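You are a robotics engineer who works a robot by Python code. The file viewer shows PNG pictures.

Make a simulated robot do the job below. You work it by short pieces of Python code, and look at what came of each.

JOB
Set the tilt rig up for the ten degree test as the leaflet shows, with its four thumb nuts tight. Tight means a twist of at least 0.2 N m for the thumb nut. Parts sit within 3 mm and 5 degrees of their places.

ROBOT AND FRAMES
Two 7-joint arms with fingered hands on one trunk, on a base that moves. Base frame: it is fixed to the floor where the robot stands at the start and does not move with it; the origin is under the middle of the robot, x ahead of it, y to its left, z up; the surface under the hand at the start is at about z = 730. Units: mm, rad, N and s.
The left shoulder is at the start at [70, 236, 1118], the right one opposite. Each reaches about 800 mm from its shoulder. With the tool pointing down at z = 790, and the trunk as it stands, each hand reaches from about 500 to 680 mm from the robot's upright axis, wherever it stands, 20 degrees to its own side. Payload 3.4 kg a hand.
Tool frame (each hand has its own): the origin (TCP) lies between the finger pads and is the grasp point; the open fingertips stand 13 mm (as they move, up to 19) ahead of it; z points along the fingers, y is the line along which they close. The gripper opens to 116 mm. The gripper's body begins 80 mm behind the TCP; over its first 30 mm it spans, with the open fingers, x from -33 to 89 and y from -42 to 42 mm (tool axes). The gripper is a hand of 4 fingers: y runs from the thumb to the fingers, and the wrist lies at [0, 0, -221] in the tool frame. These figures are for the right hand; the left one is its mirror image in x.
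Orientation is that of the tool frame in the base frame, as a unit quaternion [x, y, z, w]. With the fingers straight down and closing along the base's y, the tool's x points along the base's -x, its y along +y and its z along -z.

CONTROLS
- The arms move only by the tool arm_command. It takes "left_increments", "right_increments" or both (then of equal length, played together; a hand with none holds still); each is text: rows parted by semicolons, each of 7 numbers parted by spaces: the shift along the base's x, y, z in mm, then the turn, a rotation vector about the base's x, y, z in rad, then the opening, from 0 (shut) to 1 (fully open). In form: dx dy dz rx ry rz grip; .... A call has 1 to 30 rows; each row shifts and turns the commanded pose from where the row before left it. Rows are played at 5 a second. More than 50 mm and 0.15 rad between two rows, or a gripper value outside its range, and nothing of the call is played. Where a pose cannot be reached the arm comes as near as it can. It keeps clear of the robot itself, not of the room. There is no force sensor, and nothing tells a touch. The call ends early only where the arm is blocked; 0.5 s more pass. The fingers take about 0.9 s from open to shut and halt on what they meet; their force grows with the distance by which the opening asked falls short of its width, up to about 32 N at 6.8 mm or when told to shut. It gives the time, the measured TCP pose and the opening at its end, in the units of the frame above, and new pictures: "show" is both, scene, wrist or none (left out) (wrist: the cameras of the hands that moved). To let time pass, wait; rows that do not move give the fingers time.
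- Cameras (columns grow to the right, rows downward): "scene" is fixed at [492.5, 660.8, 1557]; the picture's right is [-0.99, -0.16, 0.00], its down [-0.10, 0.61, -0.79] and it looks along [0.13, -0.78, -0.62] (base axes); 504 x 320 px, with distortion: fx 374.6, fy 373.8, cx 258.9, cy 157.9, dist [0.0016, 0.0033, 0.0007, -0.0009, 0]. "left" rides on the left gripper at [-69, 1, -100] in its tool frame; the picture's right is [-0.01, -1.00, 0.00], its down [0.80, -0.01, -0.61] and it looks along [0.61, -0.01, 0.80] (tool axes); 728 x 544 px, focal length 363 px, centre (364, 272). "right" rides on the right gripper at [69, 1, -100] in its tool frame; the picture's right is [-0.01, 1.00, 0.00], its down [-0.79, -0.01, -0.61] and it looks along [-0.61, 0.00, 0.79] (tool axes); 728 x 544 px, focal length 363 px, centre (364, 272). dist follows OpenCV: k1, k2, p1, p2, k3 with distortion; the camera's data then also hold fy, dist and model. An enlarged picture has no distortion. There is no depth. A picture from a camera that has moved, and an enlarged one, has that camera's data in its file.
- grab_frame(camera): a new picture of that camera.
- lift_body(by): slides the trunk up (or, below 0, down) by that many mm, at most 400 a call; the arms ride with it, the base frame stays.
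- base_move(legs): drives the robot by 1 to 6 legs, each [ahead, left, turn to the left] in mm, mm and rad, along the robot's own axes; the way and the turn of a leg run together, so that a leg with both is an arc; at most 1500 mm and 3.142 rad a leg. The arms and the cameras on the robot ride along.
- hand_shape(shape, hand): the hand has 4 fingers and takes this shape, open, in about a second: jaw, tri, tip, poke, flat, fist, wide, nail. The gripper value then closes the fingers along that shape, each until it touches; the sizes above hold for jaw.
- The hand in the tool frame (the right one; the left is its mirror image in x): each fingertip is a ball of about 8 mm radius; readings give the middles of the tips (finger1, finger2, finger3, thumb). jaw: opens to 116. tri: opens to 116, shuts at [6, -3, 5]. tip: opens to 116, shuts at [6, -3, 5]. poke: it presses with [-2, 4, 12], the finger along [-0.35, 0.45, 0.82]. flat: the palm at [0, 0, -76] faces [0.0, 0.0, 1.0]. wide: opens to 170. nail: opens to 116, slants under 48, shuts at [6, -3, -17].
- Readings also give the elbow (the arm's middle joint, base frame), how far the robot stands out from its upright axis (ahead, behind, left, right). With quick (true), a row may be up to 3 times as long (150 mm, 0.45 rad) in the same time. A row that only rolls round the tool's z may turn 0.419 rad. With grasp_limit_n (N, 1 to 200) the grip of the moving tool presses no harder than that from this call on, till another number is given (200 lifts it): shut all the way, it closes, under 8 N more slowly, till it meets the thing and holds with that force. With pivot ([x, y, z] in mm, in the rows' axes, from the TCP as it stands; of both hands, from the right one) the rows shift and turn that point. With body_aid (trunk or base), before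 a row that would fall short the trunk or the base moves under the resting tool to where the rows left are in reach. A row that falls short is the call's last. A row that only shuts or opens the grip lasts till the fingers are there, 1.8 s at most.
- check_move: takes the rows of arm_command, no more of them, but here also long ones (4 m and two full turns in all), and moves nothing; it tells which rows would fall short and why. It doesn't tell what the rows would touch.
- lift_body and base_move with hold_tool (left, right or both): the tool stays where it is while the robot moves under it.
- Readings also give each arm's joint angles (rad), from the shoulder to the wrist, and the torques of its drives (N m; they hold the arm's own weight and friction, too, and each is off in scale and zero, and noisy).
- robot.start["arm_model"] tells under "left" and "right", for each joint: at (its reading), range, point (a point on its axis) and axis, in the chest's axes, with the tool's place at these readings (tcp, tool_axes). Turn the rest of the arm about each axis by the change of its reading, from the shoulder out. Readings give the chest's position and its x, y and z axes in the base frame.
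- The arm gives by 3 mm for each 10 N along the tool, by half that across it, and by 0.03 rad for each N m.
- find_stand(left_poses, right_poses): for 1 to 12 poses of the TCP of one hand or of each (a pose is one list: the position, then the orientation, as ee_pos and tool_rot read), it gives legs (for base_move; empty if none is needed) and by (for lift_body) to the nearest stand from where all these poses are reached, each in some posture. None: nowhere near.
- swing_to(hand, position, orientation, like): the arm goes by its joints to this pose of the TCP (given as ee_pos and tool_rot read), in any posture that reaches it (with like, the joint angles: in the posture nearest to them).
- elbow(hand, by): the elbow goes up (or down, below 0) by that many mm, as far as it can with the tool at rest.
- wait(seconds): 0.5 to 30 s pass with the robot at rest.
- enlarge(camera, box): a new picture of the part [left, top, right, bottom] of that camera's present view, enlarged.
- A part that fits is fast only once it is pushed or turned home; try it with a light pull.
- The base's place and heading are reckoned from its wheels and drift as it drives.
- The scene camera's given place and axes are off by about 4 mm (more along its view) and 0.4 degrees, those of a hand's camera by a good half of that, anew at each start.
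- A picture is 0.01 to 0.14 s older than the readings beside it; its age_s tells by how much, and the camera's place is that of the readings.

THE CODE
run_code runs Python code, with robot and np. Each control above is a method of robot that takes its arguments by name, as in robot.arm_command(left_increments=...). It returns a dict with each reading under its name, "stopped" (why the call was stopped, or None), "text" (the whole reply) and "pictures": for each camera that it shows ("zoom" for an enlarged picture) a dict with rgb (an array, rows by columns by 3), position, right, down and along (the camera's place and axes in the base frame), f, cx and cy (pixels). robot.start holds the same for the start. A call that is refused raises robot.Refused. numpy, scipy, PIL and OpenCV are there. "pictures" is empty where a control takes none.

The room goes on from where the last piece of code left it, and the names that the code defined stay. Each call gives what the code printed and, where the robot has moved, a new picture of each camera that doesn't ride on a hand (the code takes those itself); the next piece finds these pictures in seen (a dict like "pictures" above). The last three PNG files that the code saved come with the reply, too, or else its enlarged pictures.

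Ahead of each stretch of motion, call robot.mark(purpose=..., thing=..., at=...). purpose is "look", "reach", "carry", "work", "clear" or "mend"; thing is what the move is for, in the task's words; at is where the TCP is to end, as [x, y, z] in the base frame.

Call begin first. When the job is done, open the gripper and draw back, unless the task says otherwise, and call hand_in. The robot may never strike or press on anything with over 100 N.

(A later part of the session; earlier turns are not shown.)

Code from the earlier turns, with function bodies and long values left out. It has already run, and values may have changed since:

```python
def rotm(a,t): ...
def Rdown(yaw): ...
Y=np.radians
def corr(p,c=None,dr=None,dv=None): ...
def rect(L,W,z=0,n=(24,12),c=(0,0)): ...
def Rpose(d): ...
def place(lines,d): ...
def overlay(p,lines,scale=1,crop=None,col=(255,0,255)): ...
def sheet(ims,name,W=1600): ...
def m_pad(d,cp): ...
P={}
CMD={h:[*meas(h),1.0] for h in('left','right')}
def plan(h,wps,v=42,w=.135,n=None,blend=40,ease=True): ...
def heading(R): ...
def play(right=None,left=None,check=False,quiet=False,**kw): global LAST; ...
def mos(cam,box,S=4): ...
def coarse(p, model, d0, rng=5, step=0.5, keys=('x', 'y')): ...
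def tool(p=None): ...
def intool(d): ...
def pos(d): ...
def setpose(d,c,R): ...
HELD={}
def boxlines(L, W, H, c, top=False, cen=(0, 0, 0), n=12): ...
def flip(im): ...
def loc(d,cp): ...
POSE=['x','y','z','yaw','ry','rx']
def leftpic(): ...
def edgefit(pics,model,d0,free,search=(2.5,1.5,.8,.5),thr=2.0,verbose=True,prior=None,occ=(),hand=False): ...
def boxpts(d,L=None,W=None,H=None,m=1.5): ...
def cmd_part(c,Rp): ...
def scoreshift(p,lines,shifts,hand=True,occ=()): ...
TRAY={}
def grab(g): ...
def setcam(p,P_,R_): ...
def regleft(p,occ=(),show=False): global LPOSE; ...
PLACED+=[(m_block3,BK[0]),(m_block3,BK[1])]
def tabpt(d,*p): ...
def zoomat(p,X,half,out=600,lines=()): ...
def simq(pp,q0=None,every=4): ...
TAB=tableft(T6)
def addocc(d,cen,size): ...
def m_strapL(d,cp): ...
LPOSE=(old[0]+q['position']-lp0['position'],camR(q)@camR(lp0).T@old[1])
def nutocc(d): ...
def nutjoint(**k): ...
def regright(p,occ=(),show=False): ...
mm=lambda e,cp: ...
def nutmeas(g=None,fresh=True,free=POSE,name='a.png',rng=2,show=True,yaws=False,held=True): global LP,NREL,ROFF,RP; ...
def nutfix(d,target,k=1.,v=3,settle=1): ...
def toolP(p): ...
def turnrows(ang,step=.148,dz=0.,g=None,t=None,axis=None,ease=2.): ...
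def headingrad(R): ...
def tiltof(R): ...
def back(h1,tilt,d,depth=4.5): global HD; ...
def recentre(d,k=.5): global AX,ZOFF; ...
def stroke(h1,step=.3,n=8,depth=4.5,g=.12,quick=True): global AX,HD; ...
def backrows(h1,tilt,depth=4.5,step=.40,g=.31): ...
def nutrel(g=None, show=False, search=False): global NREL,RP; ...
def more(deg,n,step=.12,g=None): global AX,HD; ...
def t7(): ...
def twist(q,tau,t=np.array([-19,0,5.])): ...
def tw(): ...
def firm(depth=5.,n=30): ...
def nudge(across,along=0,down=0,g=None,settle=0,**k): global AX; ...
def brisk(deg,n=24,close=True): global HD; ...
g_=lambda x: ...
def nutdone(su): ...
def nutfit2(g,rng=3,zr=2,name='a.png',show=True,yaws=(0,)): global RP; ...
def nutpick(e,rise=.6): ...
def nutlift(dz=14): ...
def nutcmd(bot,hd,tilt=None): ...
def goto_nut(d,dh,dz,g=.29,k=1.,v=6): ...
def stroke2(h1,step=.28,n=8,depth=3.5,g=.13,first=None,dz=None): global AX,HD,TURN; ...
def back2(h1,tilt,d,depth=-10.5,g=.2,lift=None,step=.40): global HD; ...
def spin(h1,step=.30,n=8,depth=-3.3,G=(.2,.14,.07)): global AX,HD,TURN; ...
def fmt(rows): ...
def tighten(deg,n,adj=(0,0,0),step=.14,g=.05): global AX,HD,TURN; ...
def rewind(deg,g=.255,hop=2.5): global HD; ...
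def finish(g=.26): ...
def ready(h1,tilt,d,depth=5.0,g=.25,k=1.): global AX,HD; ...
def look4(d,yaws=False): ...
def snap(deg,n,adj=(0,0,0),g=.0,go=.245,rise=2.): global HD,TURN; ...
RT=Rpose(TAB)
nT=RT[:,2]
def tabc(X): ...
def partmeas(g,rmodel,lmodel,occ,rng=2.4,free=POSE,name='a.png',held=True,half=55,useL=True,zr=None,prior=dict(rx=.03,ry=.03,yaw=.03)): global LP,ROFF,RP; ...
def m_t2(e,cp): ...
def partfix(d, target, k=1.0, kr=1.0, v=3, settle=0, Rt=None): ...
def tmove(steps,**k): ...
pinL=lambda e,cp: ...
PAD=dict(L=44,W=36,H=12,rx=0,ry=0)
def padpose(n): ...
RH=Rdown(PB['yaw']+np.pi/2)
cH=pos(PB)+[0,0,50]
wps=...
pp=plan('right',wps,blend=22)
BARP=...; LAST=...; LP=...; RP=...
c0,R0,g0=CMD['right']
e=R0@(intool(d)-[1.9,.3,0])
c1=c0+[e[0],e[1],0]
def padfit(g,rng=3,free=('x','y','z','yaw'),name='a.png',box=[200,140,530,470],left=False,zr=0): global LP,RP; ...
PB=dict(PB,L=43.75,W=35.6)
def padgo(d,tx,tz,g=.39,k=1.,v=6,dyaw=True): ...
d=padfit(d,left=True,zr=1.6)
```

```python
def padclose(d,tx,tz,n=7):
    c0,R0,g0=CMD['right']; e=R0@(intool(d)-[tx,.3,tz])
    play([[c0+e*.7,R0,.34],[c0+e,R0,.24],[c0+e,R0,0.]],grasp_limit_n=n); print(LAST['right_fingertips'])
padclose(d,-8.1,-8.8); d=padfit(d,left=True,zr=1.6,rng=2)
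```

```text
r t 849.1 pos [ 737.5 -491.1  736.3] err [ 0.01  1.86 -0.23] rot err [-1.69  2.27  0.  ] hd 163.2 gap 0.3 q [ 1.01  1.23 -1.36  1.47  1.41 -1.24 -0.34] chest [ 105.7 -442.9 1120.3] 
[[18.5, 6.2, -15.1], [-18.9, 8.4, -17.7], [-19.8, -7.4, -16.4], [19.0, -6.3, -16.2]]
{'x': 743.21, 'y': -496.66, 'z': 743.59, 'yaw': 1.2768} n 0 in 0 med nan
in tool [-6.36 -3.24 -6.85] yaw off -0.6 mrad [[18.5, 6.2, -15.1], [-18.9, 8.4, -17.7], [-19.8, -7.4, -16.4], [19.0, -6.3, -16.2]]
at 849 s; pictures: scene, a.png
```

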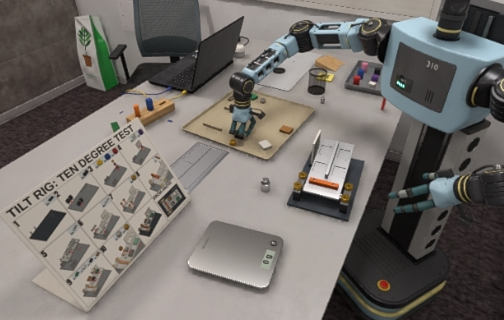

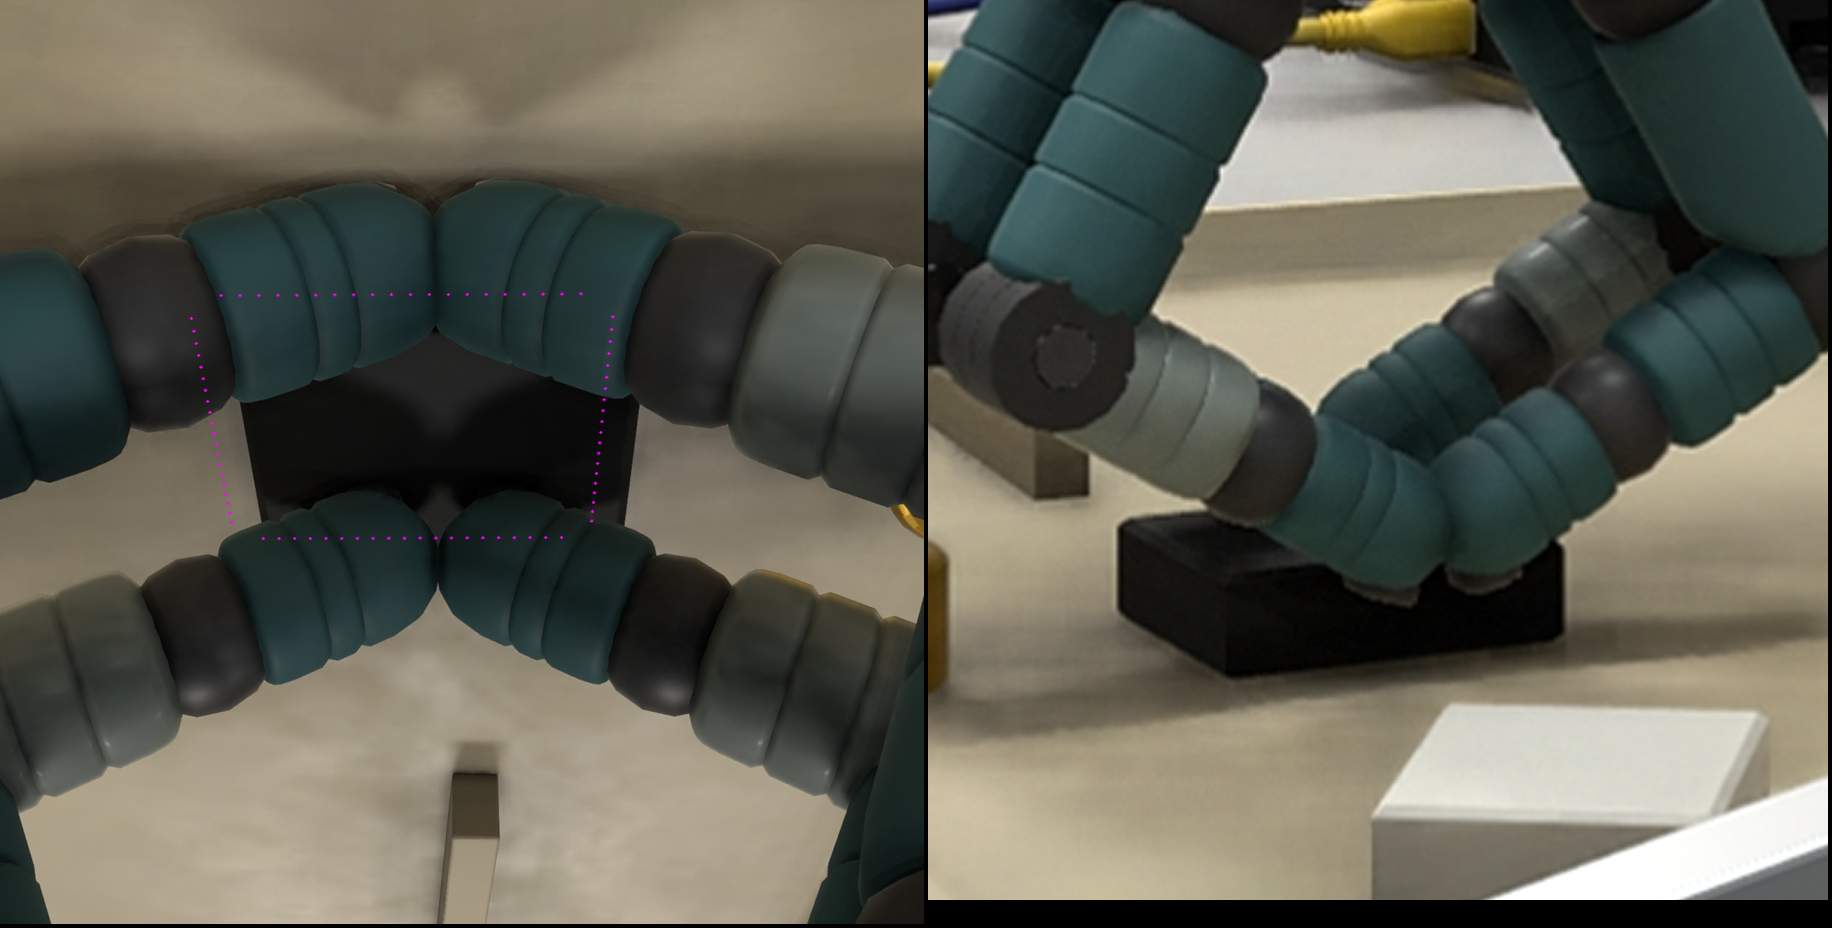

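```python
robot.mark(purpose='mend',thing='black pad',at=[746,-495,746])
c0,R0,g0=CMD['right']; s=R0@[-10,0,0]
play([[c0+s*k+[0,0,z],R0,g] for k,z,g in((0,5,.1),(.3,15,.4),(.7,26,.7),(1,33,1.))],quiet=True); LAST=robot.hand_shape(shape='jaw',hand='right'); CMD['right'][2]=1.
d=padfit(dict(PB,x=745.3,y=-494.7,z=745.2,yaw=1.276),rng=3,zr=1.6)
```

```text
{'x': 746.43, 'y': -493.74, 'z': 744.94, 'yaw': 1.2841} n 80 in 80 med 0.016
in tool [ 2.27  1.41 24.2 ] yaw off 3.9 mrad [[18.9, 65.4, 5.5], [-18.3, 65.6, 5.7], [-19.2, -66.6, 4.9], [18.4, -65.9, 5.2]]
at 851 s; pictures: scene, a.png
```

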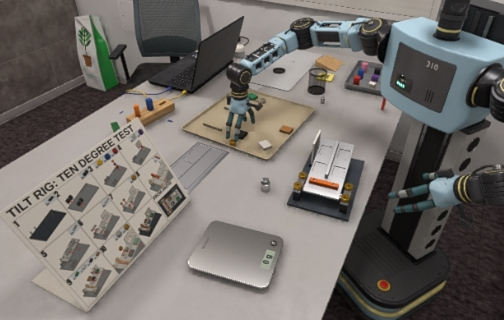

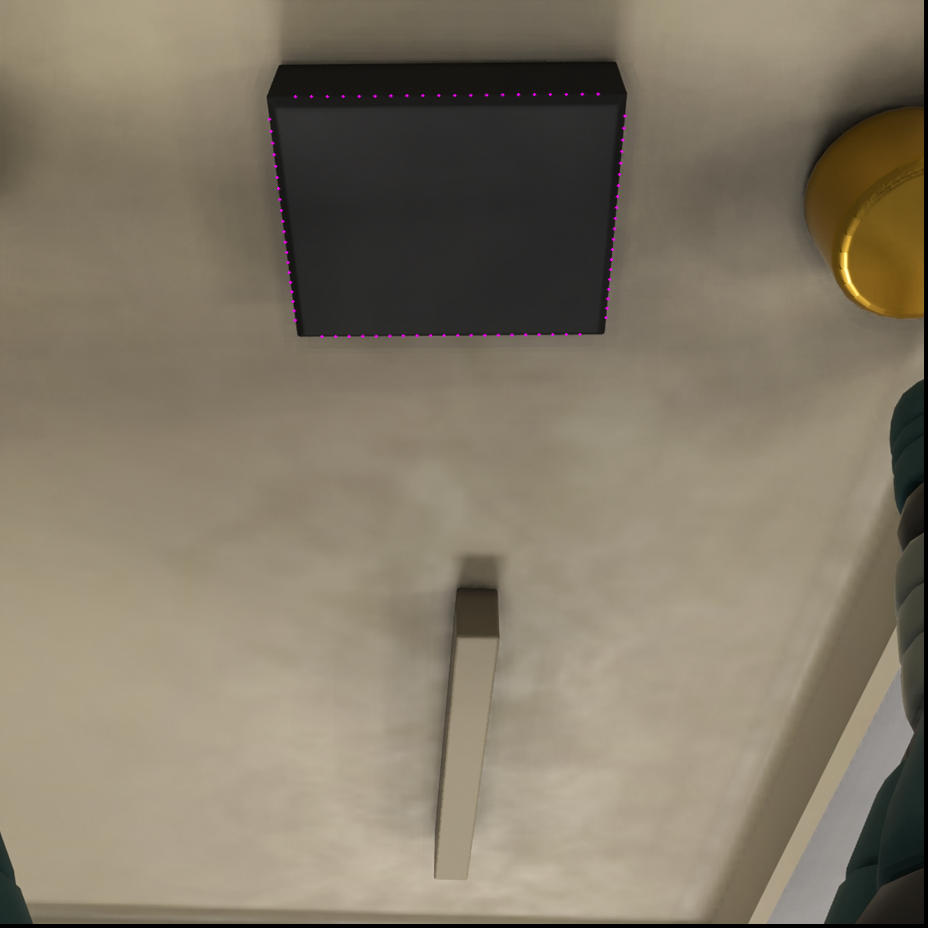

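```python
def m_padH(d,cp): return m_pad(d,cp)+place(boxlines(d['L'],d['W'],d['H'],loc(d,cp)),d)
e=edgefit([RP],m_padH,dict(d,H=10.8),['H'],search=(1.5,.8,.5),thr=1,hand=True); PB=dict(d,H=e['H']); d=PB
c0,R0,g0=CMD['right']; ev=R0@(intool(d)-[1.9,.3,5.3-(d['H']-9.0)]); print(ev); s=np.array([ev[0],ev[1],0]); Q=rotm([0,0,1],.004)
rows=[[c0+s*k+[0,0,z],Q@R0,g] for k,z,g in((.4,-1.2,.78),(.8,-2.6,.56),(1,-5,.45),(1,-10,.45),(1,-15,.45),(1,ev[2]+2.2,.45),(1,ev[2],.45))]
play(rows); d=padfit(d,left=True,zr=1.6,rng=2); print(LAST['right_joint torques'])
```

```text
{'H': 10.88} n 128 in 128 med 0.015
[ -0.03   1.17 -20.78]
r t 853.4 pos [ 747.4 -493.3  748.9] err [0.37 1.38 0.15] rot err [-1.69  2.27 -4.  ] hd 163.2 gap 51.8 q [ 1.02  1.22 -1.33  1.45  1.42 -1.27 -0.36] chest [ 105.8 -442.9 1120.3] 
{'x': 745.36, 'y': -493.45, 'z': 744.67, 'yaw': 1.2818} n 80 in 80 med 0.010
in tool [ 0.94 -0.18  3.77] yaw off 4.0 mrad [[19.1, 34.6, 5.5], [-18.7, 34.2, 3.6], [-19.5, -34.0, 4.8], [18.6, -33.9, 5.3]]
[7.9, 5.16, 5.88, 0.85, 0.05, 0.07, 0.1]
at 853 s; pictures: scene, a.png
```

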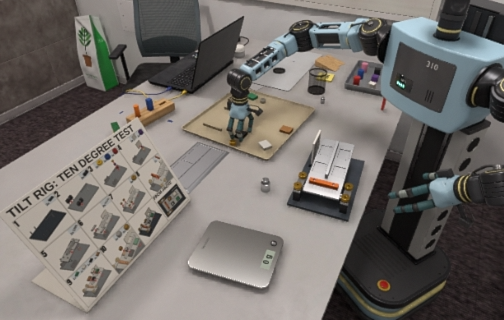

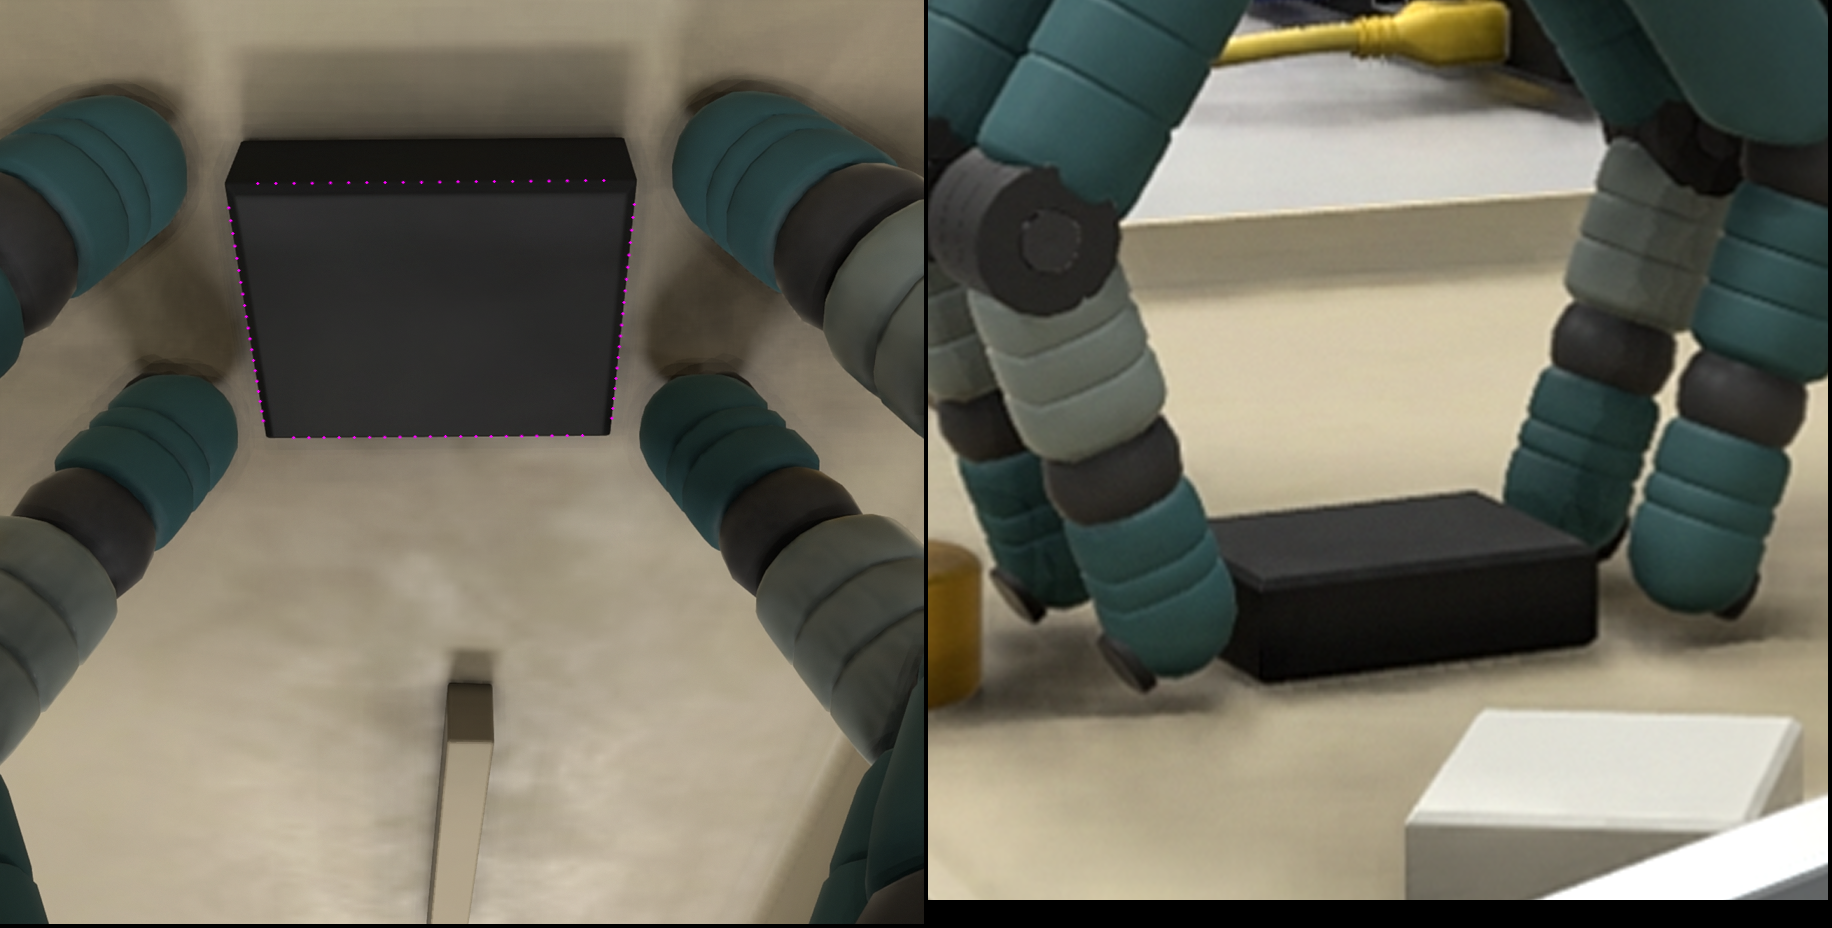

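```python
def padclose(d,n=8,sink=1.3):
    c0,R0,g0=CMD['right']; e=R0@(intool(d)-[1.9,.3,5.3-(d['H']-8.3)]); s=np.array([e[0],e[1],0])
    play([[c0+s*.8+[0,0,e[2]],R0,.40],[c0+s+[0,0,e[2]-sink*.6],R0,.32],[c0+s+[0,0,e[2]-sink],R0,.22]],grasp_limit_n=n); print(LAST['right_fingertips'])
padclose(d)
robot.mark(purpose='carry',thing='black pad',at=tabpt(TAB,-15,-31,12).round().tolist())
c0,R0,g0=CMD['right']; play([[c0+[0,0,z],R0,g0] for z in(2.5,6,10,13)])
d=padfit(dict(d,z=d['z']+11.5),left=True,zr=3.2,rng=2,free=POSE); print(d['rx'],d['ry'])
```

```text
r t 854.7 pos [ 749.1 -494.   746.4] err [1.28 1.42 0.01] rot err [ 0.29  1.98 -4.  ] hd 163.2 gap 41.1 q [ 1.02  1.22 -1.33  1.44  1.42 -1.27 -0.37] chest [ 105.7 -443.  1120.3] 
[[18.7, 26.7, 4.7], [-19.2, 26.5, 4.3], [-18.4, -28.3, 4.2], [18.8, -28.0, 3.4]]
r t 855.9 pos [ 749.1 -495.1  758.6] err [ 1.28  0.32 -0.79] rot err [ 0.29  1.98 -4.  ] hd 163.2 gap 41.1 q [ 1.04  1.24 -1.32  1.46  1.43 -1.3  -0.37] chest [ 105.8 -442.9 1120.2] 
{'x': 745.86, 'y': -494.68, 'z': 756.07, 'yaw': 1.286, 'ry': 0.0028, 'rx': 0.0} n 40 in 40 med 0.008
in tool [ 2.32 -0.13  2.62] yaw off 8.0 mrad [[18.7, 26.7, 4.7], [-19.2, 26.5, 4.3], [-18.4, -28.3, 4.2], [18.8, -28.0, 3.4]]
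2.625153093031563e-06 0.002801031041614292
at 856 s; pictures: scene, a.png
```

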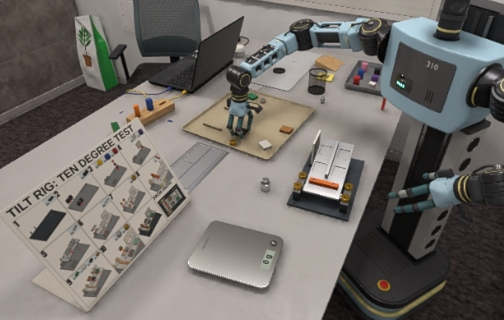

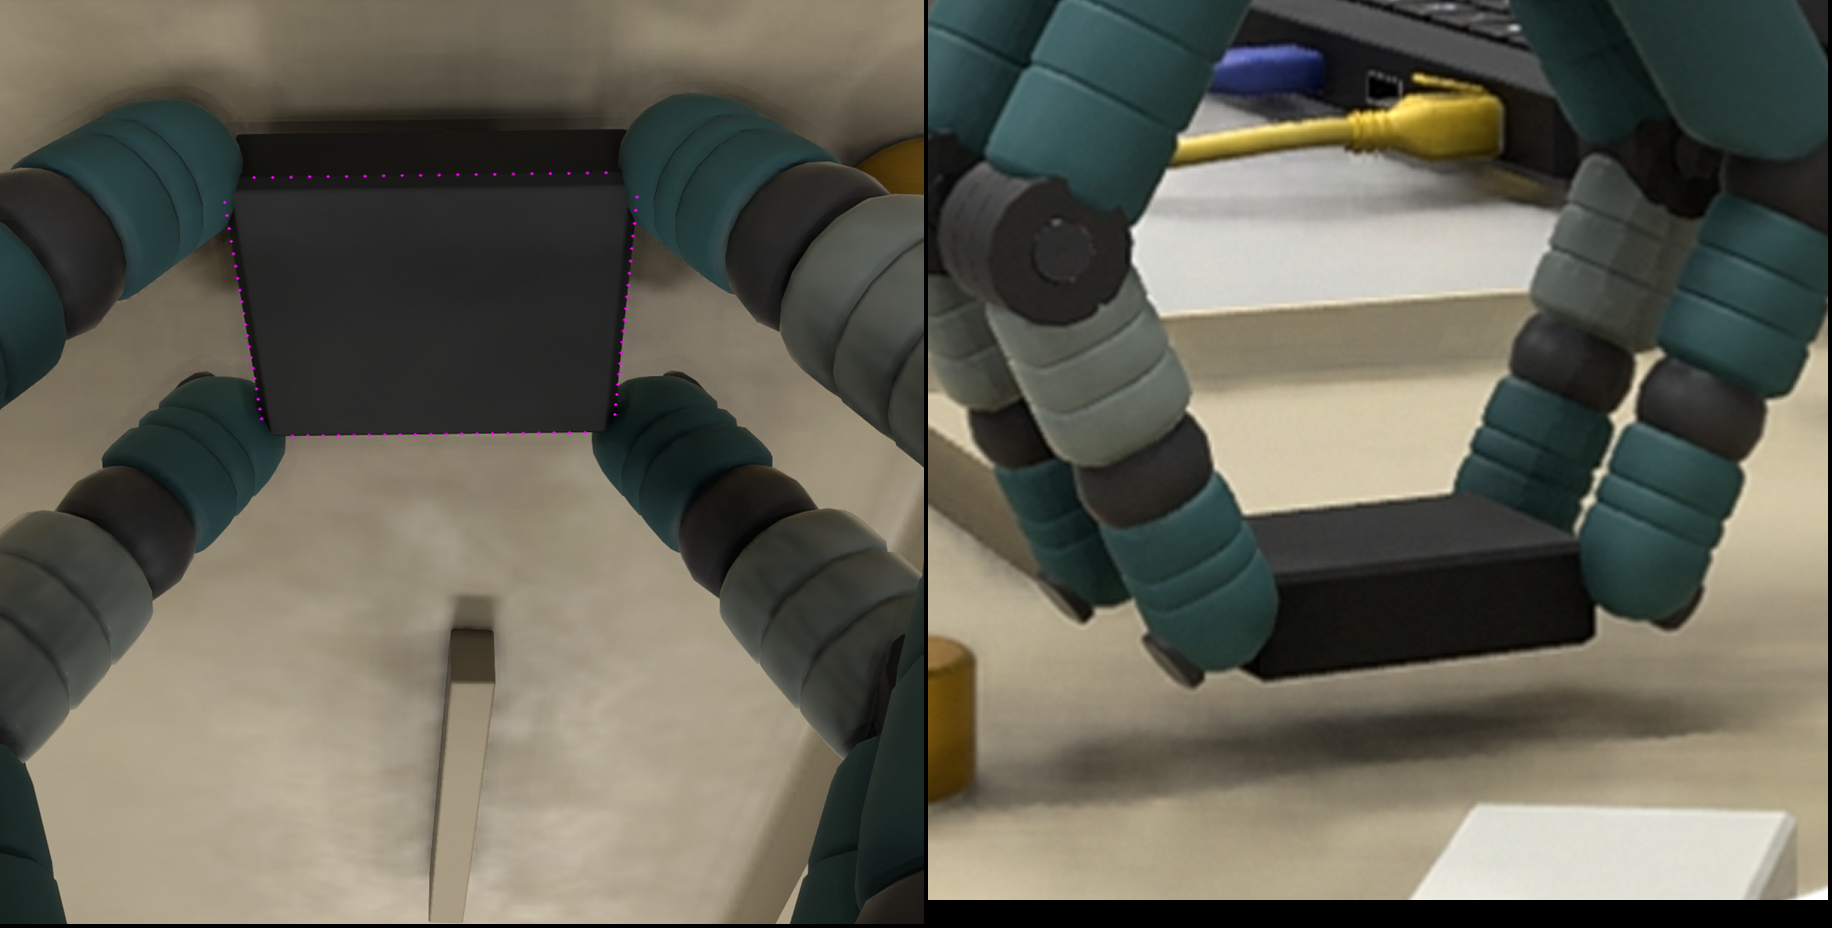

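```python
TRAY.pop('black',None); grab(d); p_,R_=tool(); HELD['Rc']=R_.T@Rpose(d)
def squareR(hd_cmd,d):
    # the part's orientation square with the table that gives the hand the heading nearest hd_cmd
    best=None
    for k in (0,2):
        Rp=RT@rotm([0,0,1],k*np.pi/2); R=Rp@HELD['R'].T; e=abs((headingrad(R)-hd_cmd+np.pi)%(2*np.pi)-np.pi)
        if best is None or e<best[0]: best=(e,Rp)
    return best[1]
def m_padL(d,cp): return m_padH(d,cp)
POFF=np.array([.3,-2.8,0.]); POC=np.array([-15+.15,-31+.3])
c0,R0,g0=CMD['right']; cH,RH=cmd_part(tabpt(TAB,POC[0],POC[1]-3.3,8+d['H'])+POFF,squareR(Y(168.5),d)); print(cH,heading(RH))
wps=[(c0+[-6,6,40],R0,g0),(np.array([620,-375,855.]),Rdown(Y(165)),g0),(np.array([470,-275,866.]),Rdown(Y(168)),g0),(cH+nT*36,RH,g0),(cH,RH,g0)]
pp=plan('right',wps,blend=20,v=36); simq(pp)
if play(pp,check=True):
    play(pp+[pp[-1]]); d=partmeas(None,m_padH,m_padL,boxpts,rng=3.2,half=45); print(LAST['right_fingertips'])
```

```text
[ 379.04 -258.96  819.73] 168.76020989060262
0 [ 745. -493.  775.] hd 163 [ 1.06  1.25 -1.31  1.49  1.43 -1.33 -0.36] 0.000
4 [ 659. -412.  837.] hd 164 [ 1.15  1.21 -1.27  1.84  1.41 -1.52  0.01] 0.000
8 [ 547. -327.  860.] hd 166 [ 1.21  0.95 -1.29  2.04  1.38 -1.65  0.41] 0.000
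12 [ 421. -263.  860.] hd 168 [ 1.23  0.51 -1.37  2.01  1.38 -1.78  0.78] 0.000
15 [ 379. -259.  820.] hd 169 [ 1.17  0.38 -1.46  1.94  1.34 -1.77  0.85] 0.000
16 rows: every row is in reach
right 
r t 860.1 pos [ 379.4 -255.7  821.2] err [0.36 3.26 1.47] rot err [-2.47  5.3  -1.05] hd 168.7 gap 41.1 q [ 1.27  0.38 -1.53  1.93  1.41 -1.71  0.87] chest [ 104.5 -440.7 1118.1] 
top [-16.66 -35.07  21.62] bottom [-16.54 -34.85  10.74] yaw -1.4 mrad lean(x,y) [-11.4  -19.73] in tool [3.32 0.36 1.67] cam off [-0.99  3.2  -1.55]
[[18.7, 26.7, 4.7], [-19.2, 26.5, 4.3], [-19.2, -26.7, 4.3], [18.8, -28.0, 3.4]]
at 860 s; pictures: scene, a.png
```

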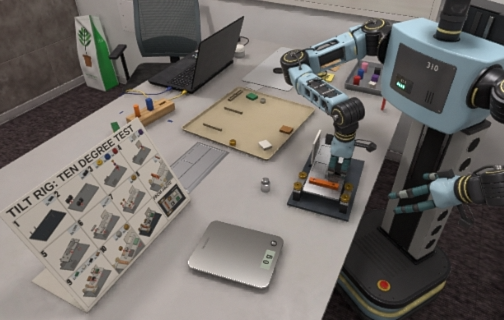

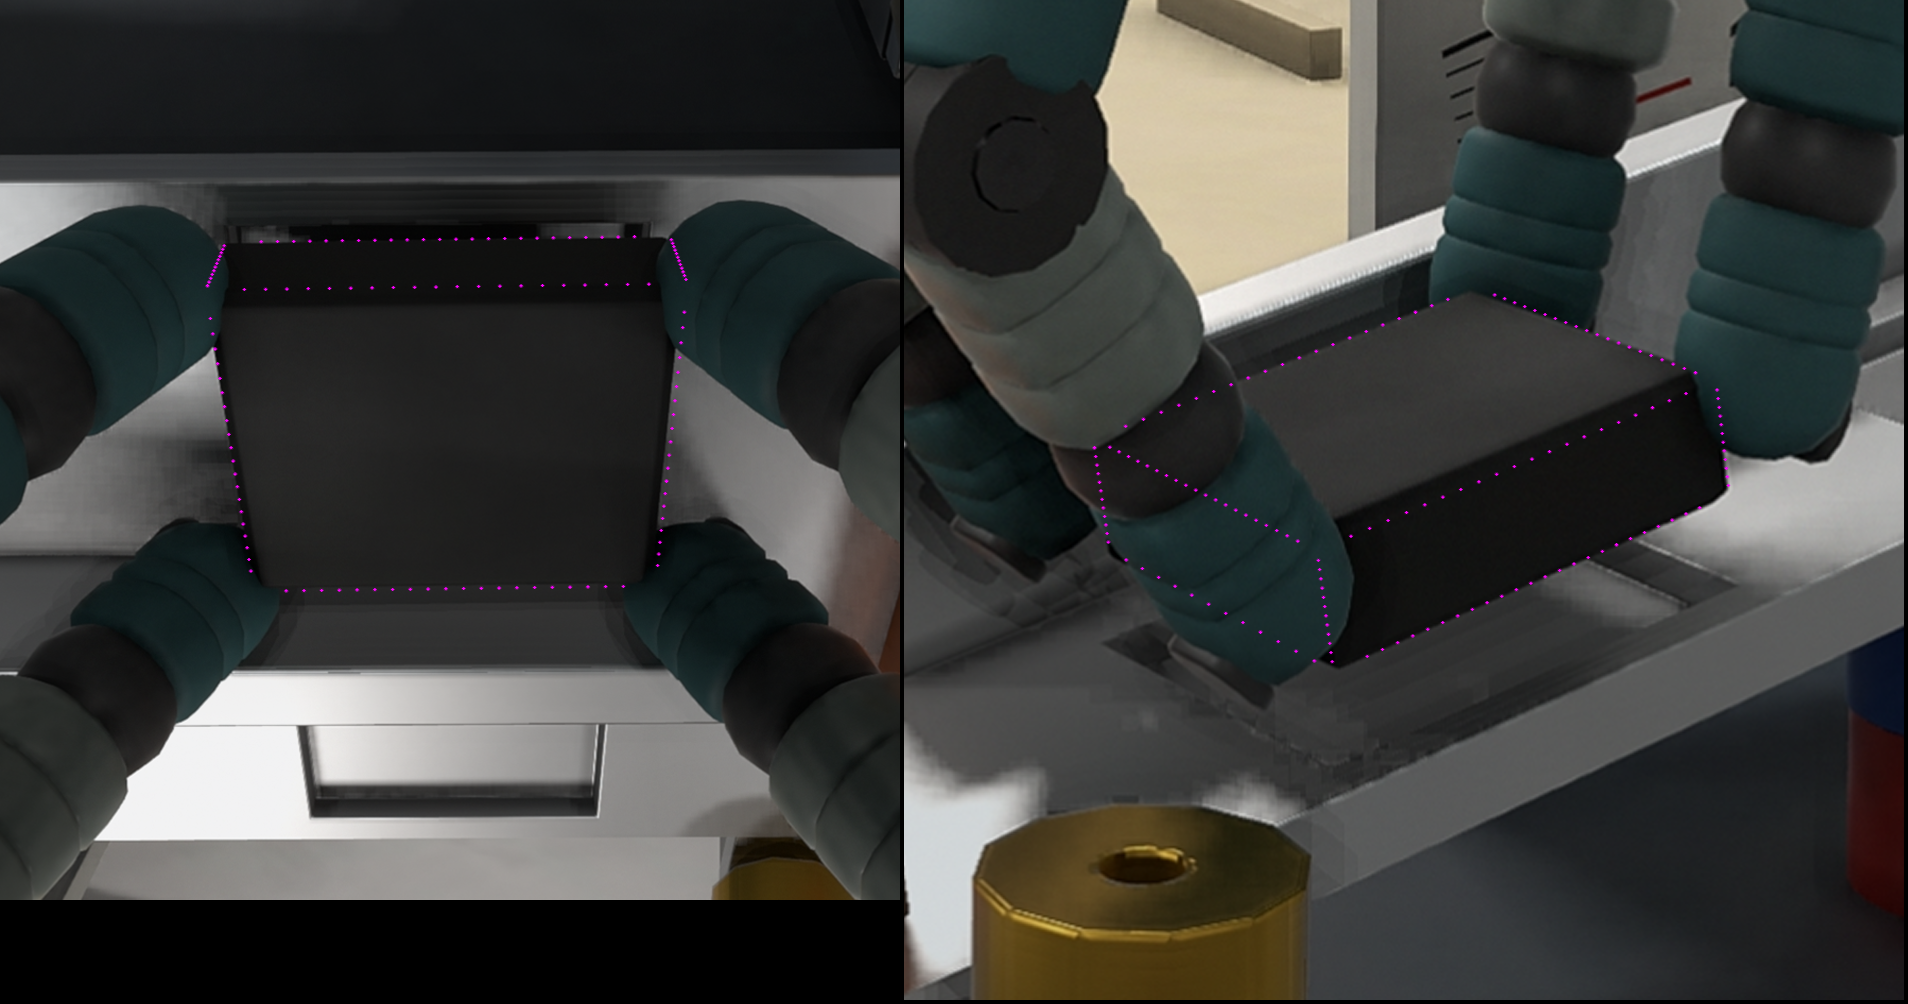

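```python
partfix(d,[POC[0],POC[1]-1.0,3.4],k=.9,kr=.7,v=2.2); d=partmeas(None,m_padH,m_padL,boxpts,rng=2.4,half=45); print(LAST['right_fingertips'],LAST['right_joint torques'])
```

```text
r t 861.4 pos [ 381.3 -260.5  813.7] err [-0.16  1.81  0.97] rot err [-1.8   4.38  1.32] hd 168.8 gap 41.1 q [ 1.25  0.41 -1.54  1.95  1.39 -1.68  0.85] chest [ 104.  -440.7 1118.1] 
top [-15.81 -32.1   15.03] bottom [-15.83 -32.11   4.14] yaw 2.3 mrad lean(x,y) [2.2  0.79] in tool [ 2.49  2.58 -0.  ] cam off [-1.15  2.28 -0.8 ]
[[18.7, 26.7, 4.7], [-19.2, 26.5, 4.3], [-19.2, -26.7, 4.3], [18.8, -28.0, 3.4]] [9.57, -0.53, 5.57, 0.81, -0.24, -0.23, 0.03]
at 861 s; pictures: scene, a.png
```

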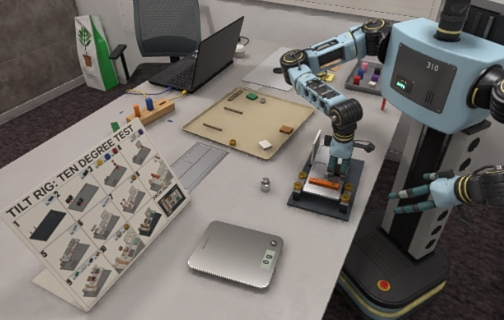

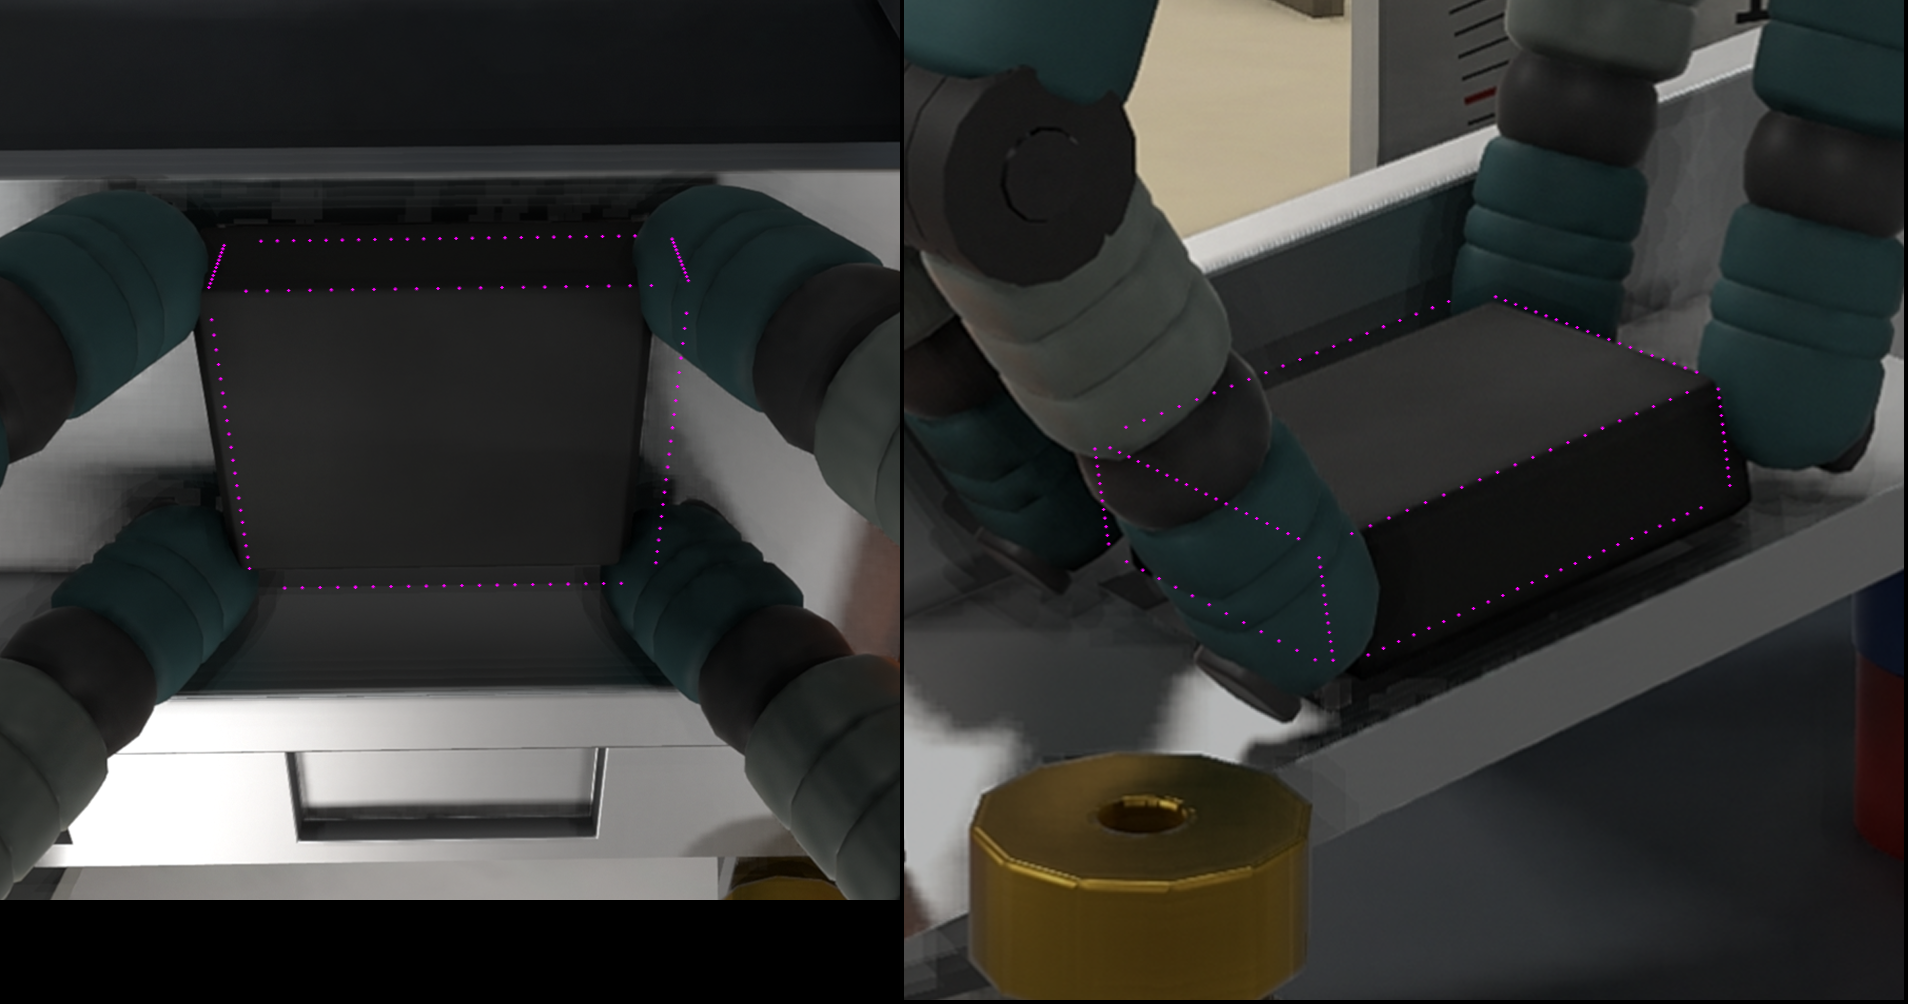

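```python
HELD['t']=np.array([3.2,.3,1.8]); HELD['Rc']=HELD['R']
def bright(p,g=.6): 
    q=dict(p); q['rgb']=np.clip((np.asarray(p['rgb'])/255.)**g*255,0,255).astype('uint8'); return q
def pocketlines(x,y): return place(rect(TAB['pL'],TAB['pW'],0,(24,20),(x,y)),TAB)
def showpad(d,poc,half=45,name='a.png'):
    cr=corr(RP)['position']; cl=corr(LP)['position']; L=pocketlines(*poc)
    sheet([zoomat(bright(RP),pos(d),half,900,m_padH(d,cr)+L)['rgb'],flip(zoomat(bright(LP),pos(d)-[0,0,8],half,1000,m_padH(d,cl)+L)['rgb'])],name,1990)
d=partmeas(None,m_padH,m_padL,boxpts,rng=.4,half=45,prior=dict(x=.5,y=.5,z=.5,rx=.01,ry=.01,yaw=.01)); showpad(d,(-15,-31))
```

```text
top [-13.46 -32.97  13.27] bottom [-13.49 -33.16   2.39] yaw 2.9 mrad lean(x,y) [ 2.01 17.73] in tool [3.34 0.24 1.74] cam off [-1.15  2.24 -0.79]
at 861 s; pictures: a.png
```

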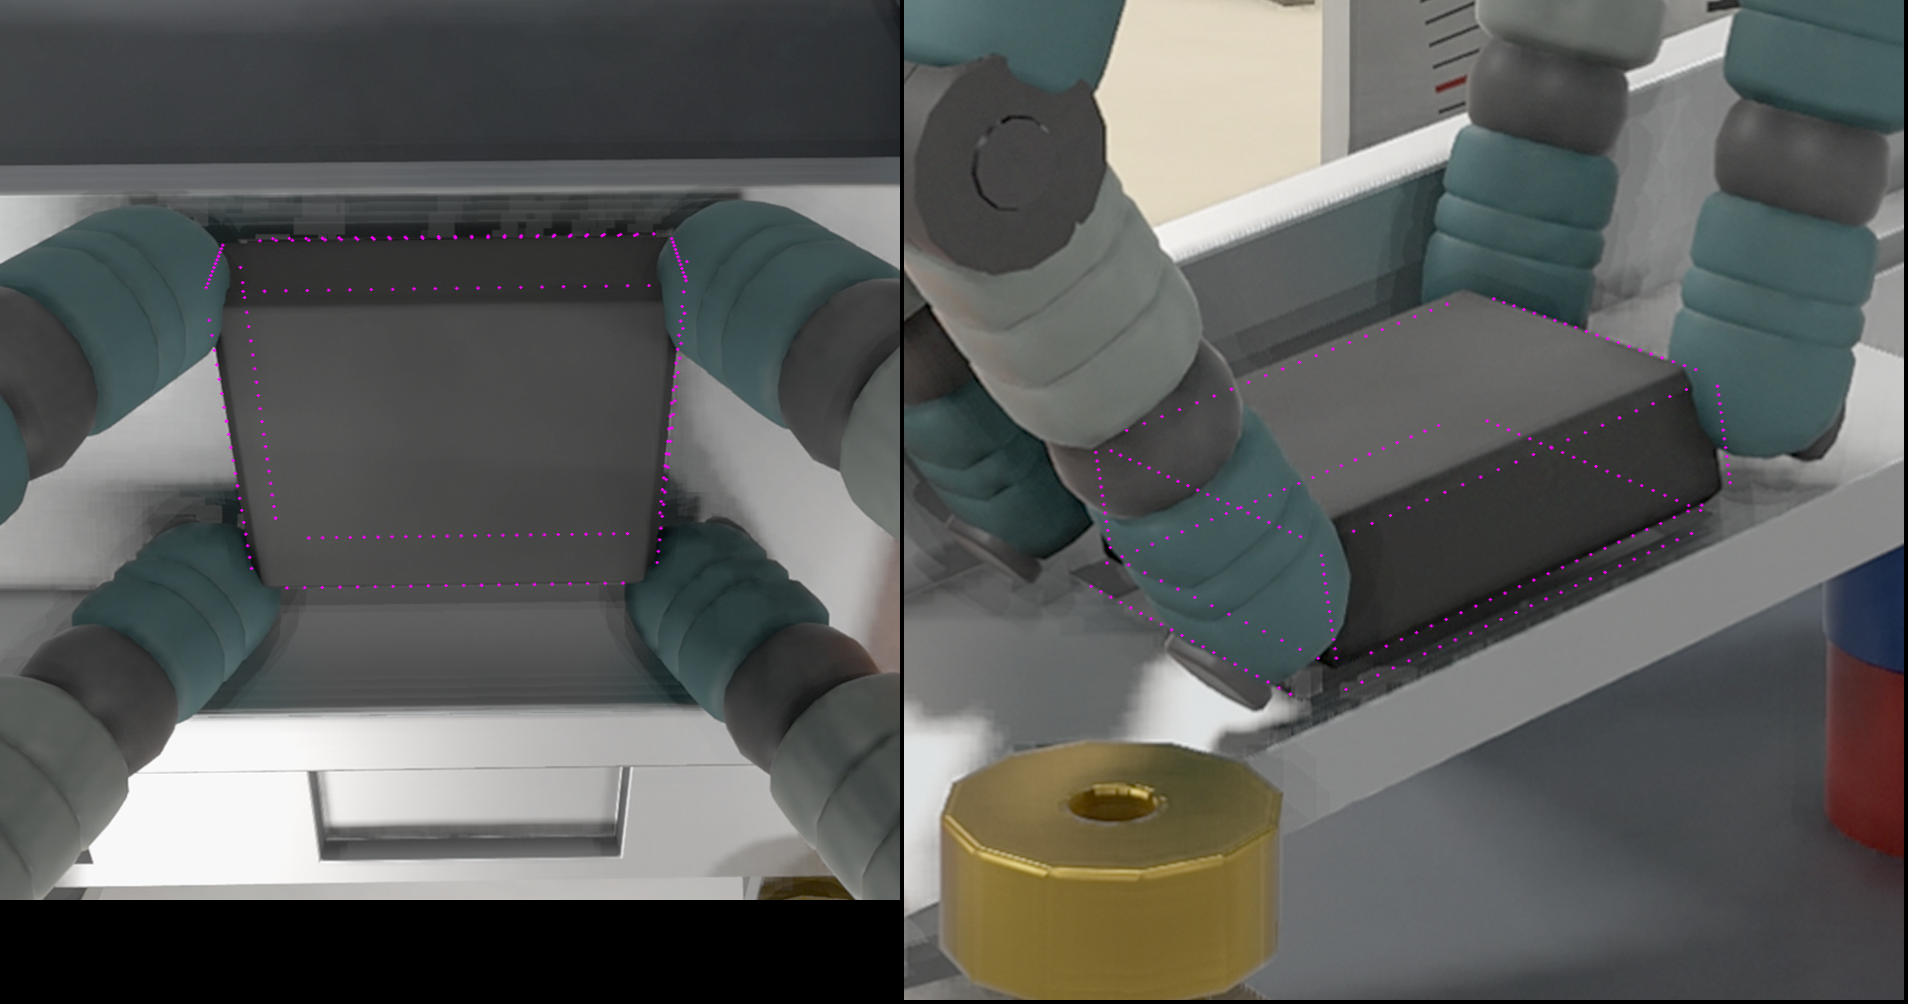

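```python
tmove([(-.7,1.2,-.4),(-1.15,2.1,-1.1)]); d=partmeas(None,m_padH,m_padL,boxpts,rng=.4,half=45,prior=dict(x=.5,y=.5,z=.5,rx=.01,ry=.01,yaw=.01)); showpad(d,(-15,-31)); print(LAST['right_joint torques'])
```

```text
r t 862.0 pos [ 382.5 -259.8  813.5] err [-1.2   1.98  2.05] rot err [-3.76  4.73  3.33] hd 168.9 gap 41.1 q [ 1.25  0.41 -1.54  1.95  1.39 -1.68  0.85] chest [ 104.2 -440.8 1116.9] 
top [-14.11 -32.7   12.8 ] bottom [-14.13 -32.87   1.92] yaw 2.1 mrad lean(x,y) [ 1.9  16.38] in tool [3.63 0.79 1.45] cam off [-1.14  1.82 -0.09]
[9.83, 1.78, 5.09, -0.1, -0.72, -0.63, 0.02]
at 862 s; pictures: scene, a.png
```

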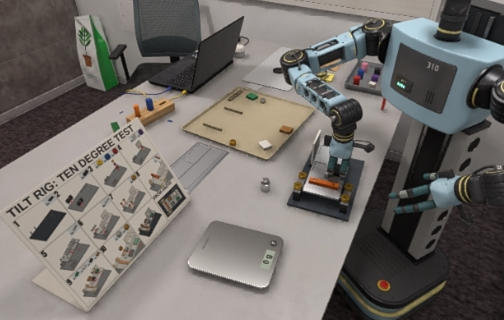

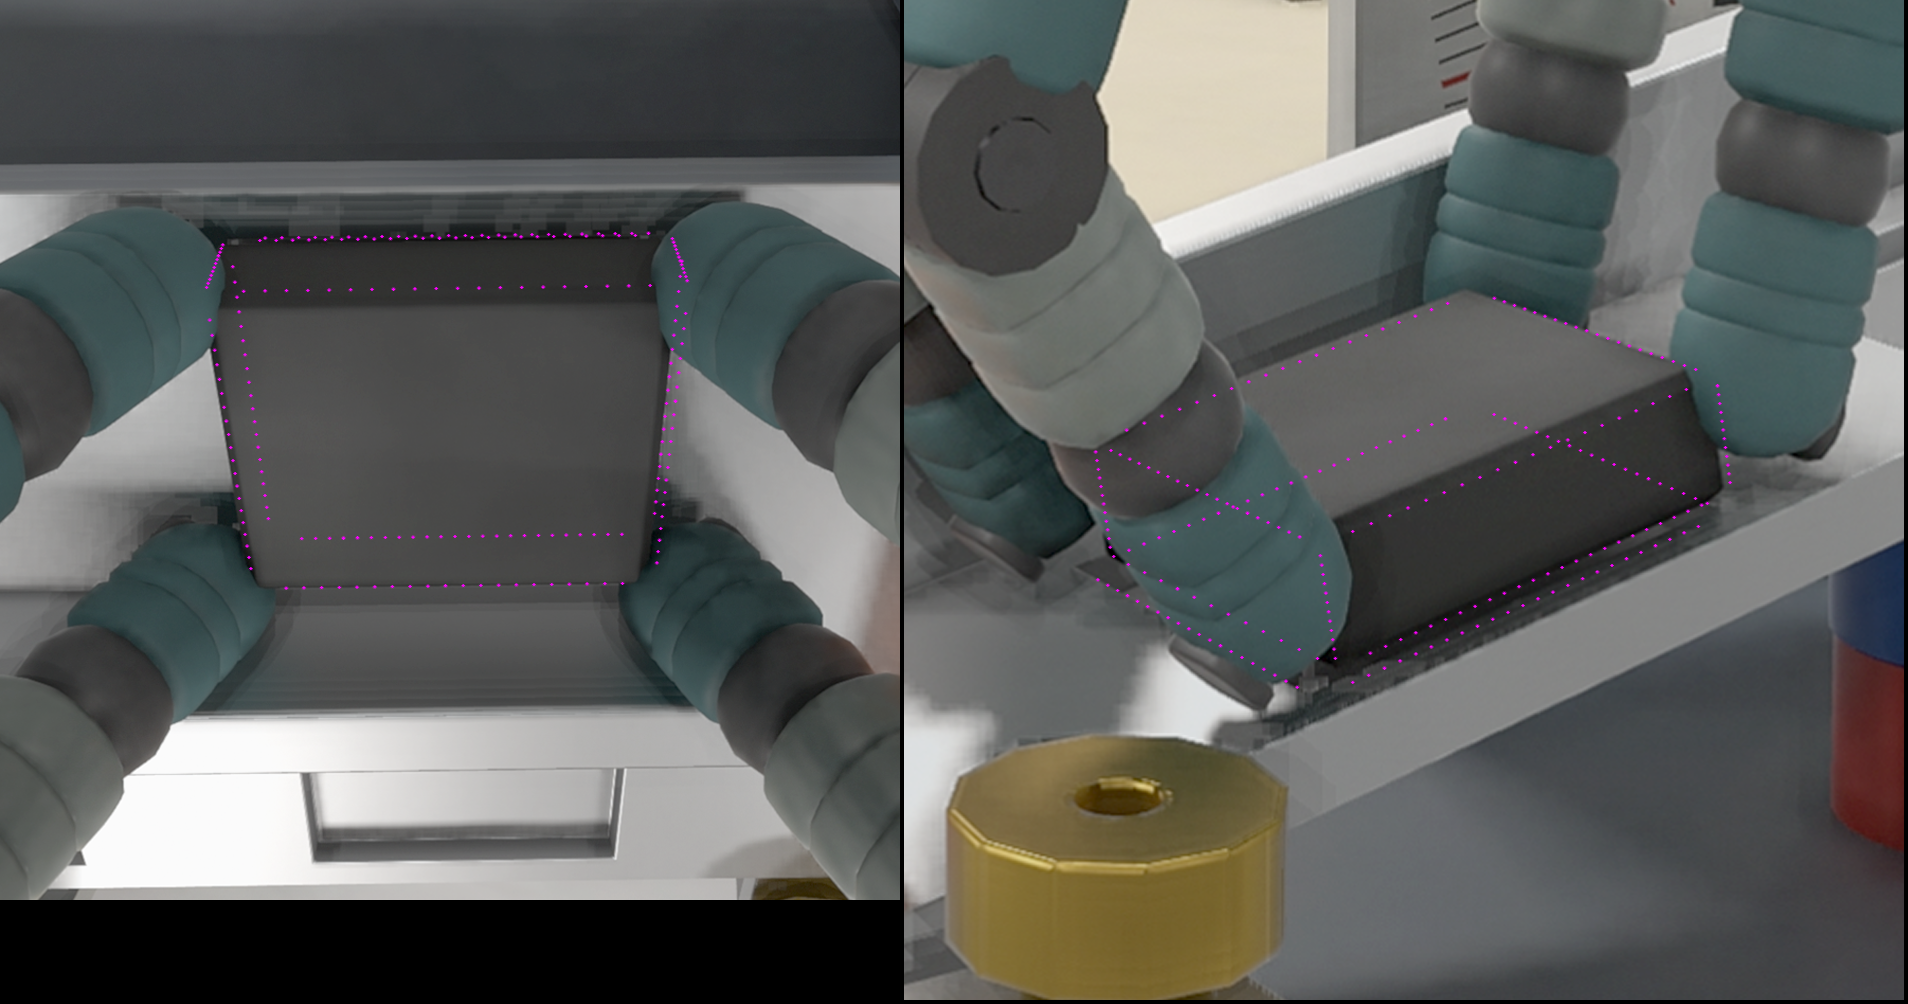

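```python
def leanrows(th,shift,piv,n=4,g=None):
    c0,R0,g0=CMD['right']; ax=c0+R0@np.array(piv,float); rows=[]
    for s in np.array([.2,.5,.8,1.])[:n] if n==4 else np.linspace(1/n,1,n):
        Q=rotm(RT[:,0],th*s); rows.append([ax+Q@(c0-ax)+RT@np.array(shift)*[1,1,1]*s+RT@[0,shift[1],0]*(min(1,2*s)-s),Q@R0,g0 if g is None else g])
    return rows
HELD['t']=np.array([3.4,.3,1.7])
play(leanrows(Y(10),(-.3,-1.3,6.6),(-19,0,4.5)))
def padmeas(poc,rng=.4):
    d=partmeas(None,m_padH,m_padL,boxpts,rng=rng,half=45,prior=dict(x=.5,y=.5,z=.5,rx=.01,ry=.01,yaw=.01)); showpad(d,poc)
    C=np.array([tabc(tabpt(d,sx*22,sy*18,-d['H'])) for sx in(-1,1) for sy in(-1,1)]); C=C[np.lexsort((C[:,0],np.round(C[:,1]/20)))]; print('bottom corners from the pocket centre',(C-[poc[0]+.15,poc[1]+.3,0]).round(2).tolist()); return d
d=padmeas((-15,-31)); print(LAST['right_joint torques'],LAST['right_fingertips'])
```

```text
r t 863.3 pos [ 381.9 -259.9  814.6] err [-0.15  0.71  0.01] rot err [-2.02  2.88 -3.06] hd 170.2 gap 41.1 q [ 1.29  0.31 -1.61  1.95  1.32 -1.78  0.95] chest [ 104.5 -440.6 1116.8] 
top [-12.31 -33.01  15.46] bottom [-12.32 -31.29   4.71] yaw -0.5 mrad lean(x,y) [   1.55 -158.29] in tool [ 3.28 -0.24  1.97] cam off [-1.9   1.8   1.94]
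bottom corners from the pocket centre [[-19.49, -18.35, 1.9], [24.51, -18.37, 1.82], [-19.46, 17.19, 7.6], [24.54, 17.17, 7.52]]
[11.18, -0.09, 5.85, 0.51, -0.52, -0.71, 0.12] [[18.8, 27.0, 3.9], [-19.2, 26.5, 4.3], [-19.2, -26.7, 4.3], [18.8, -28.0, 3.4]]
at 863 s; pictures: scene, a.png
```

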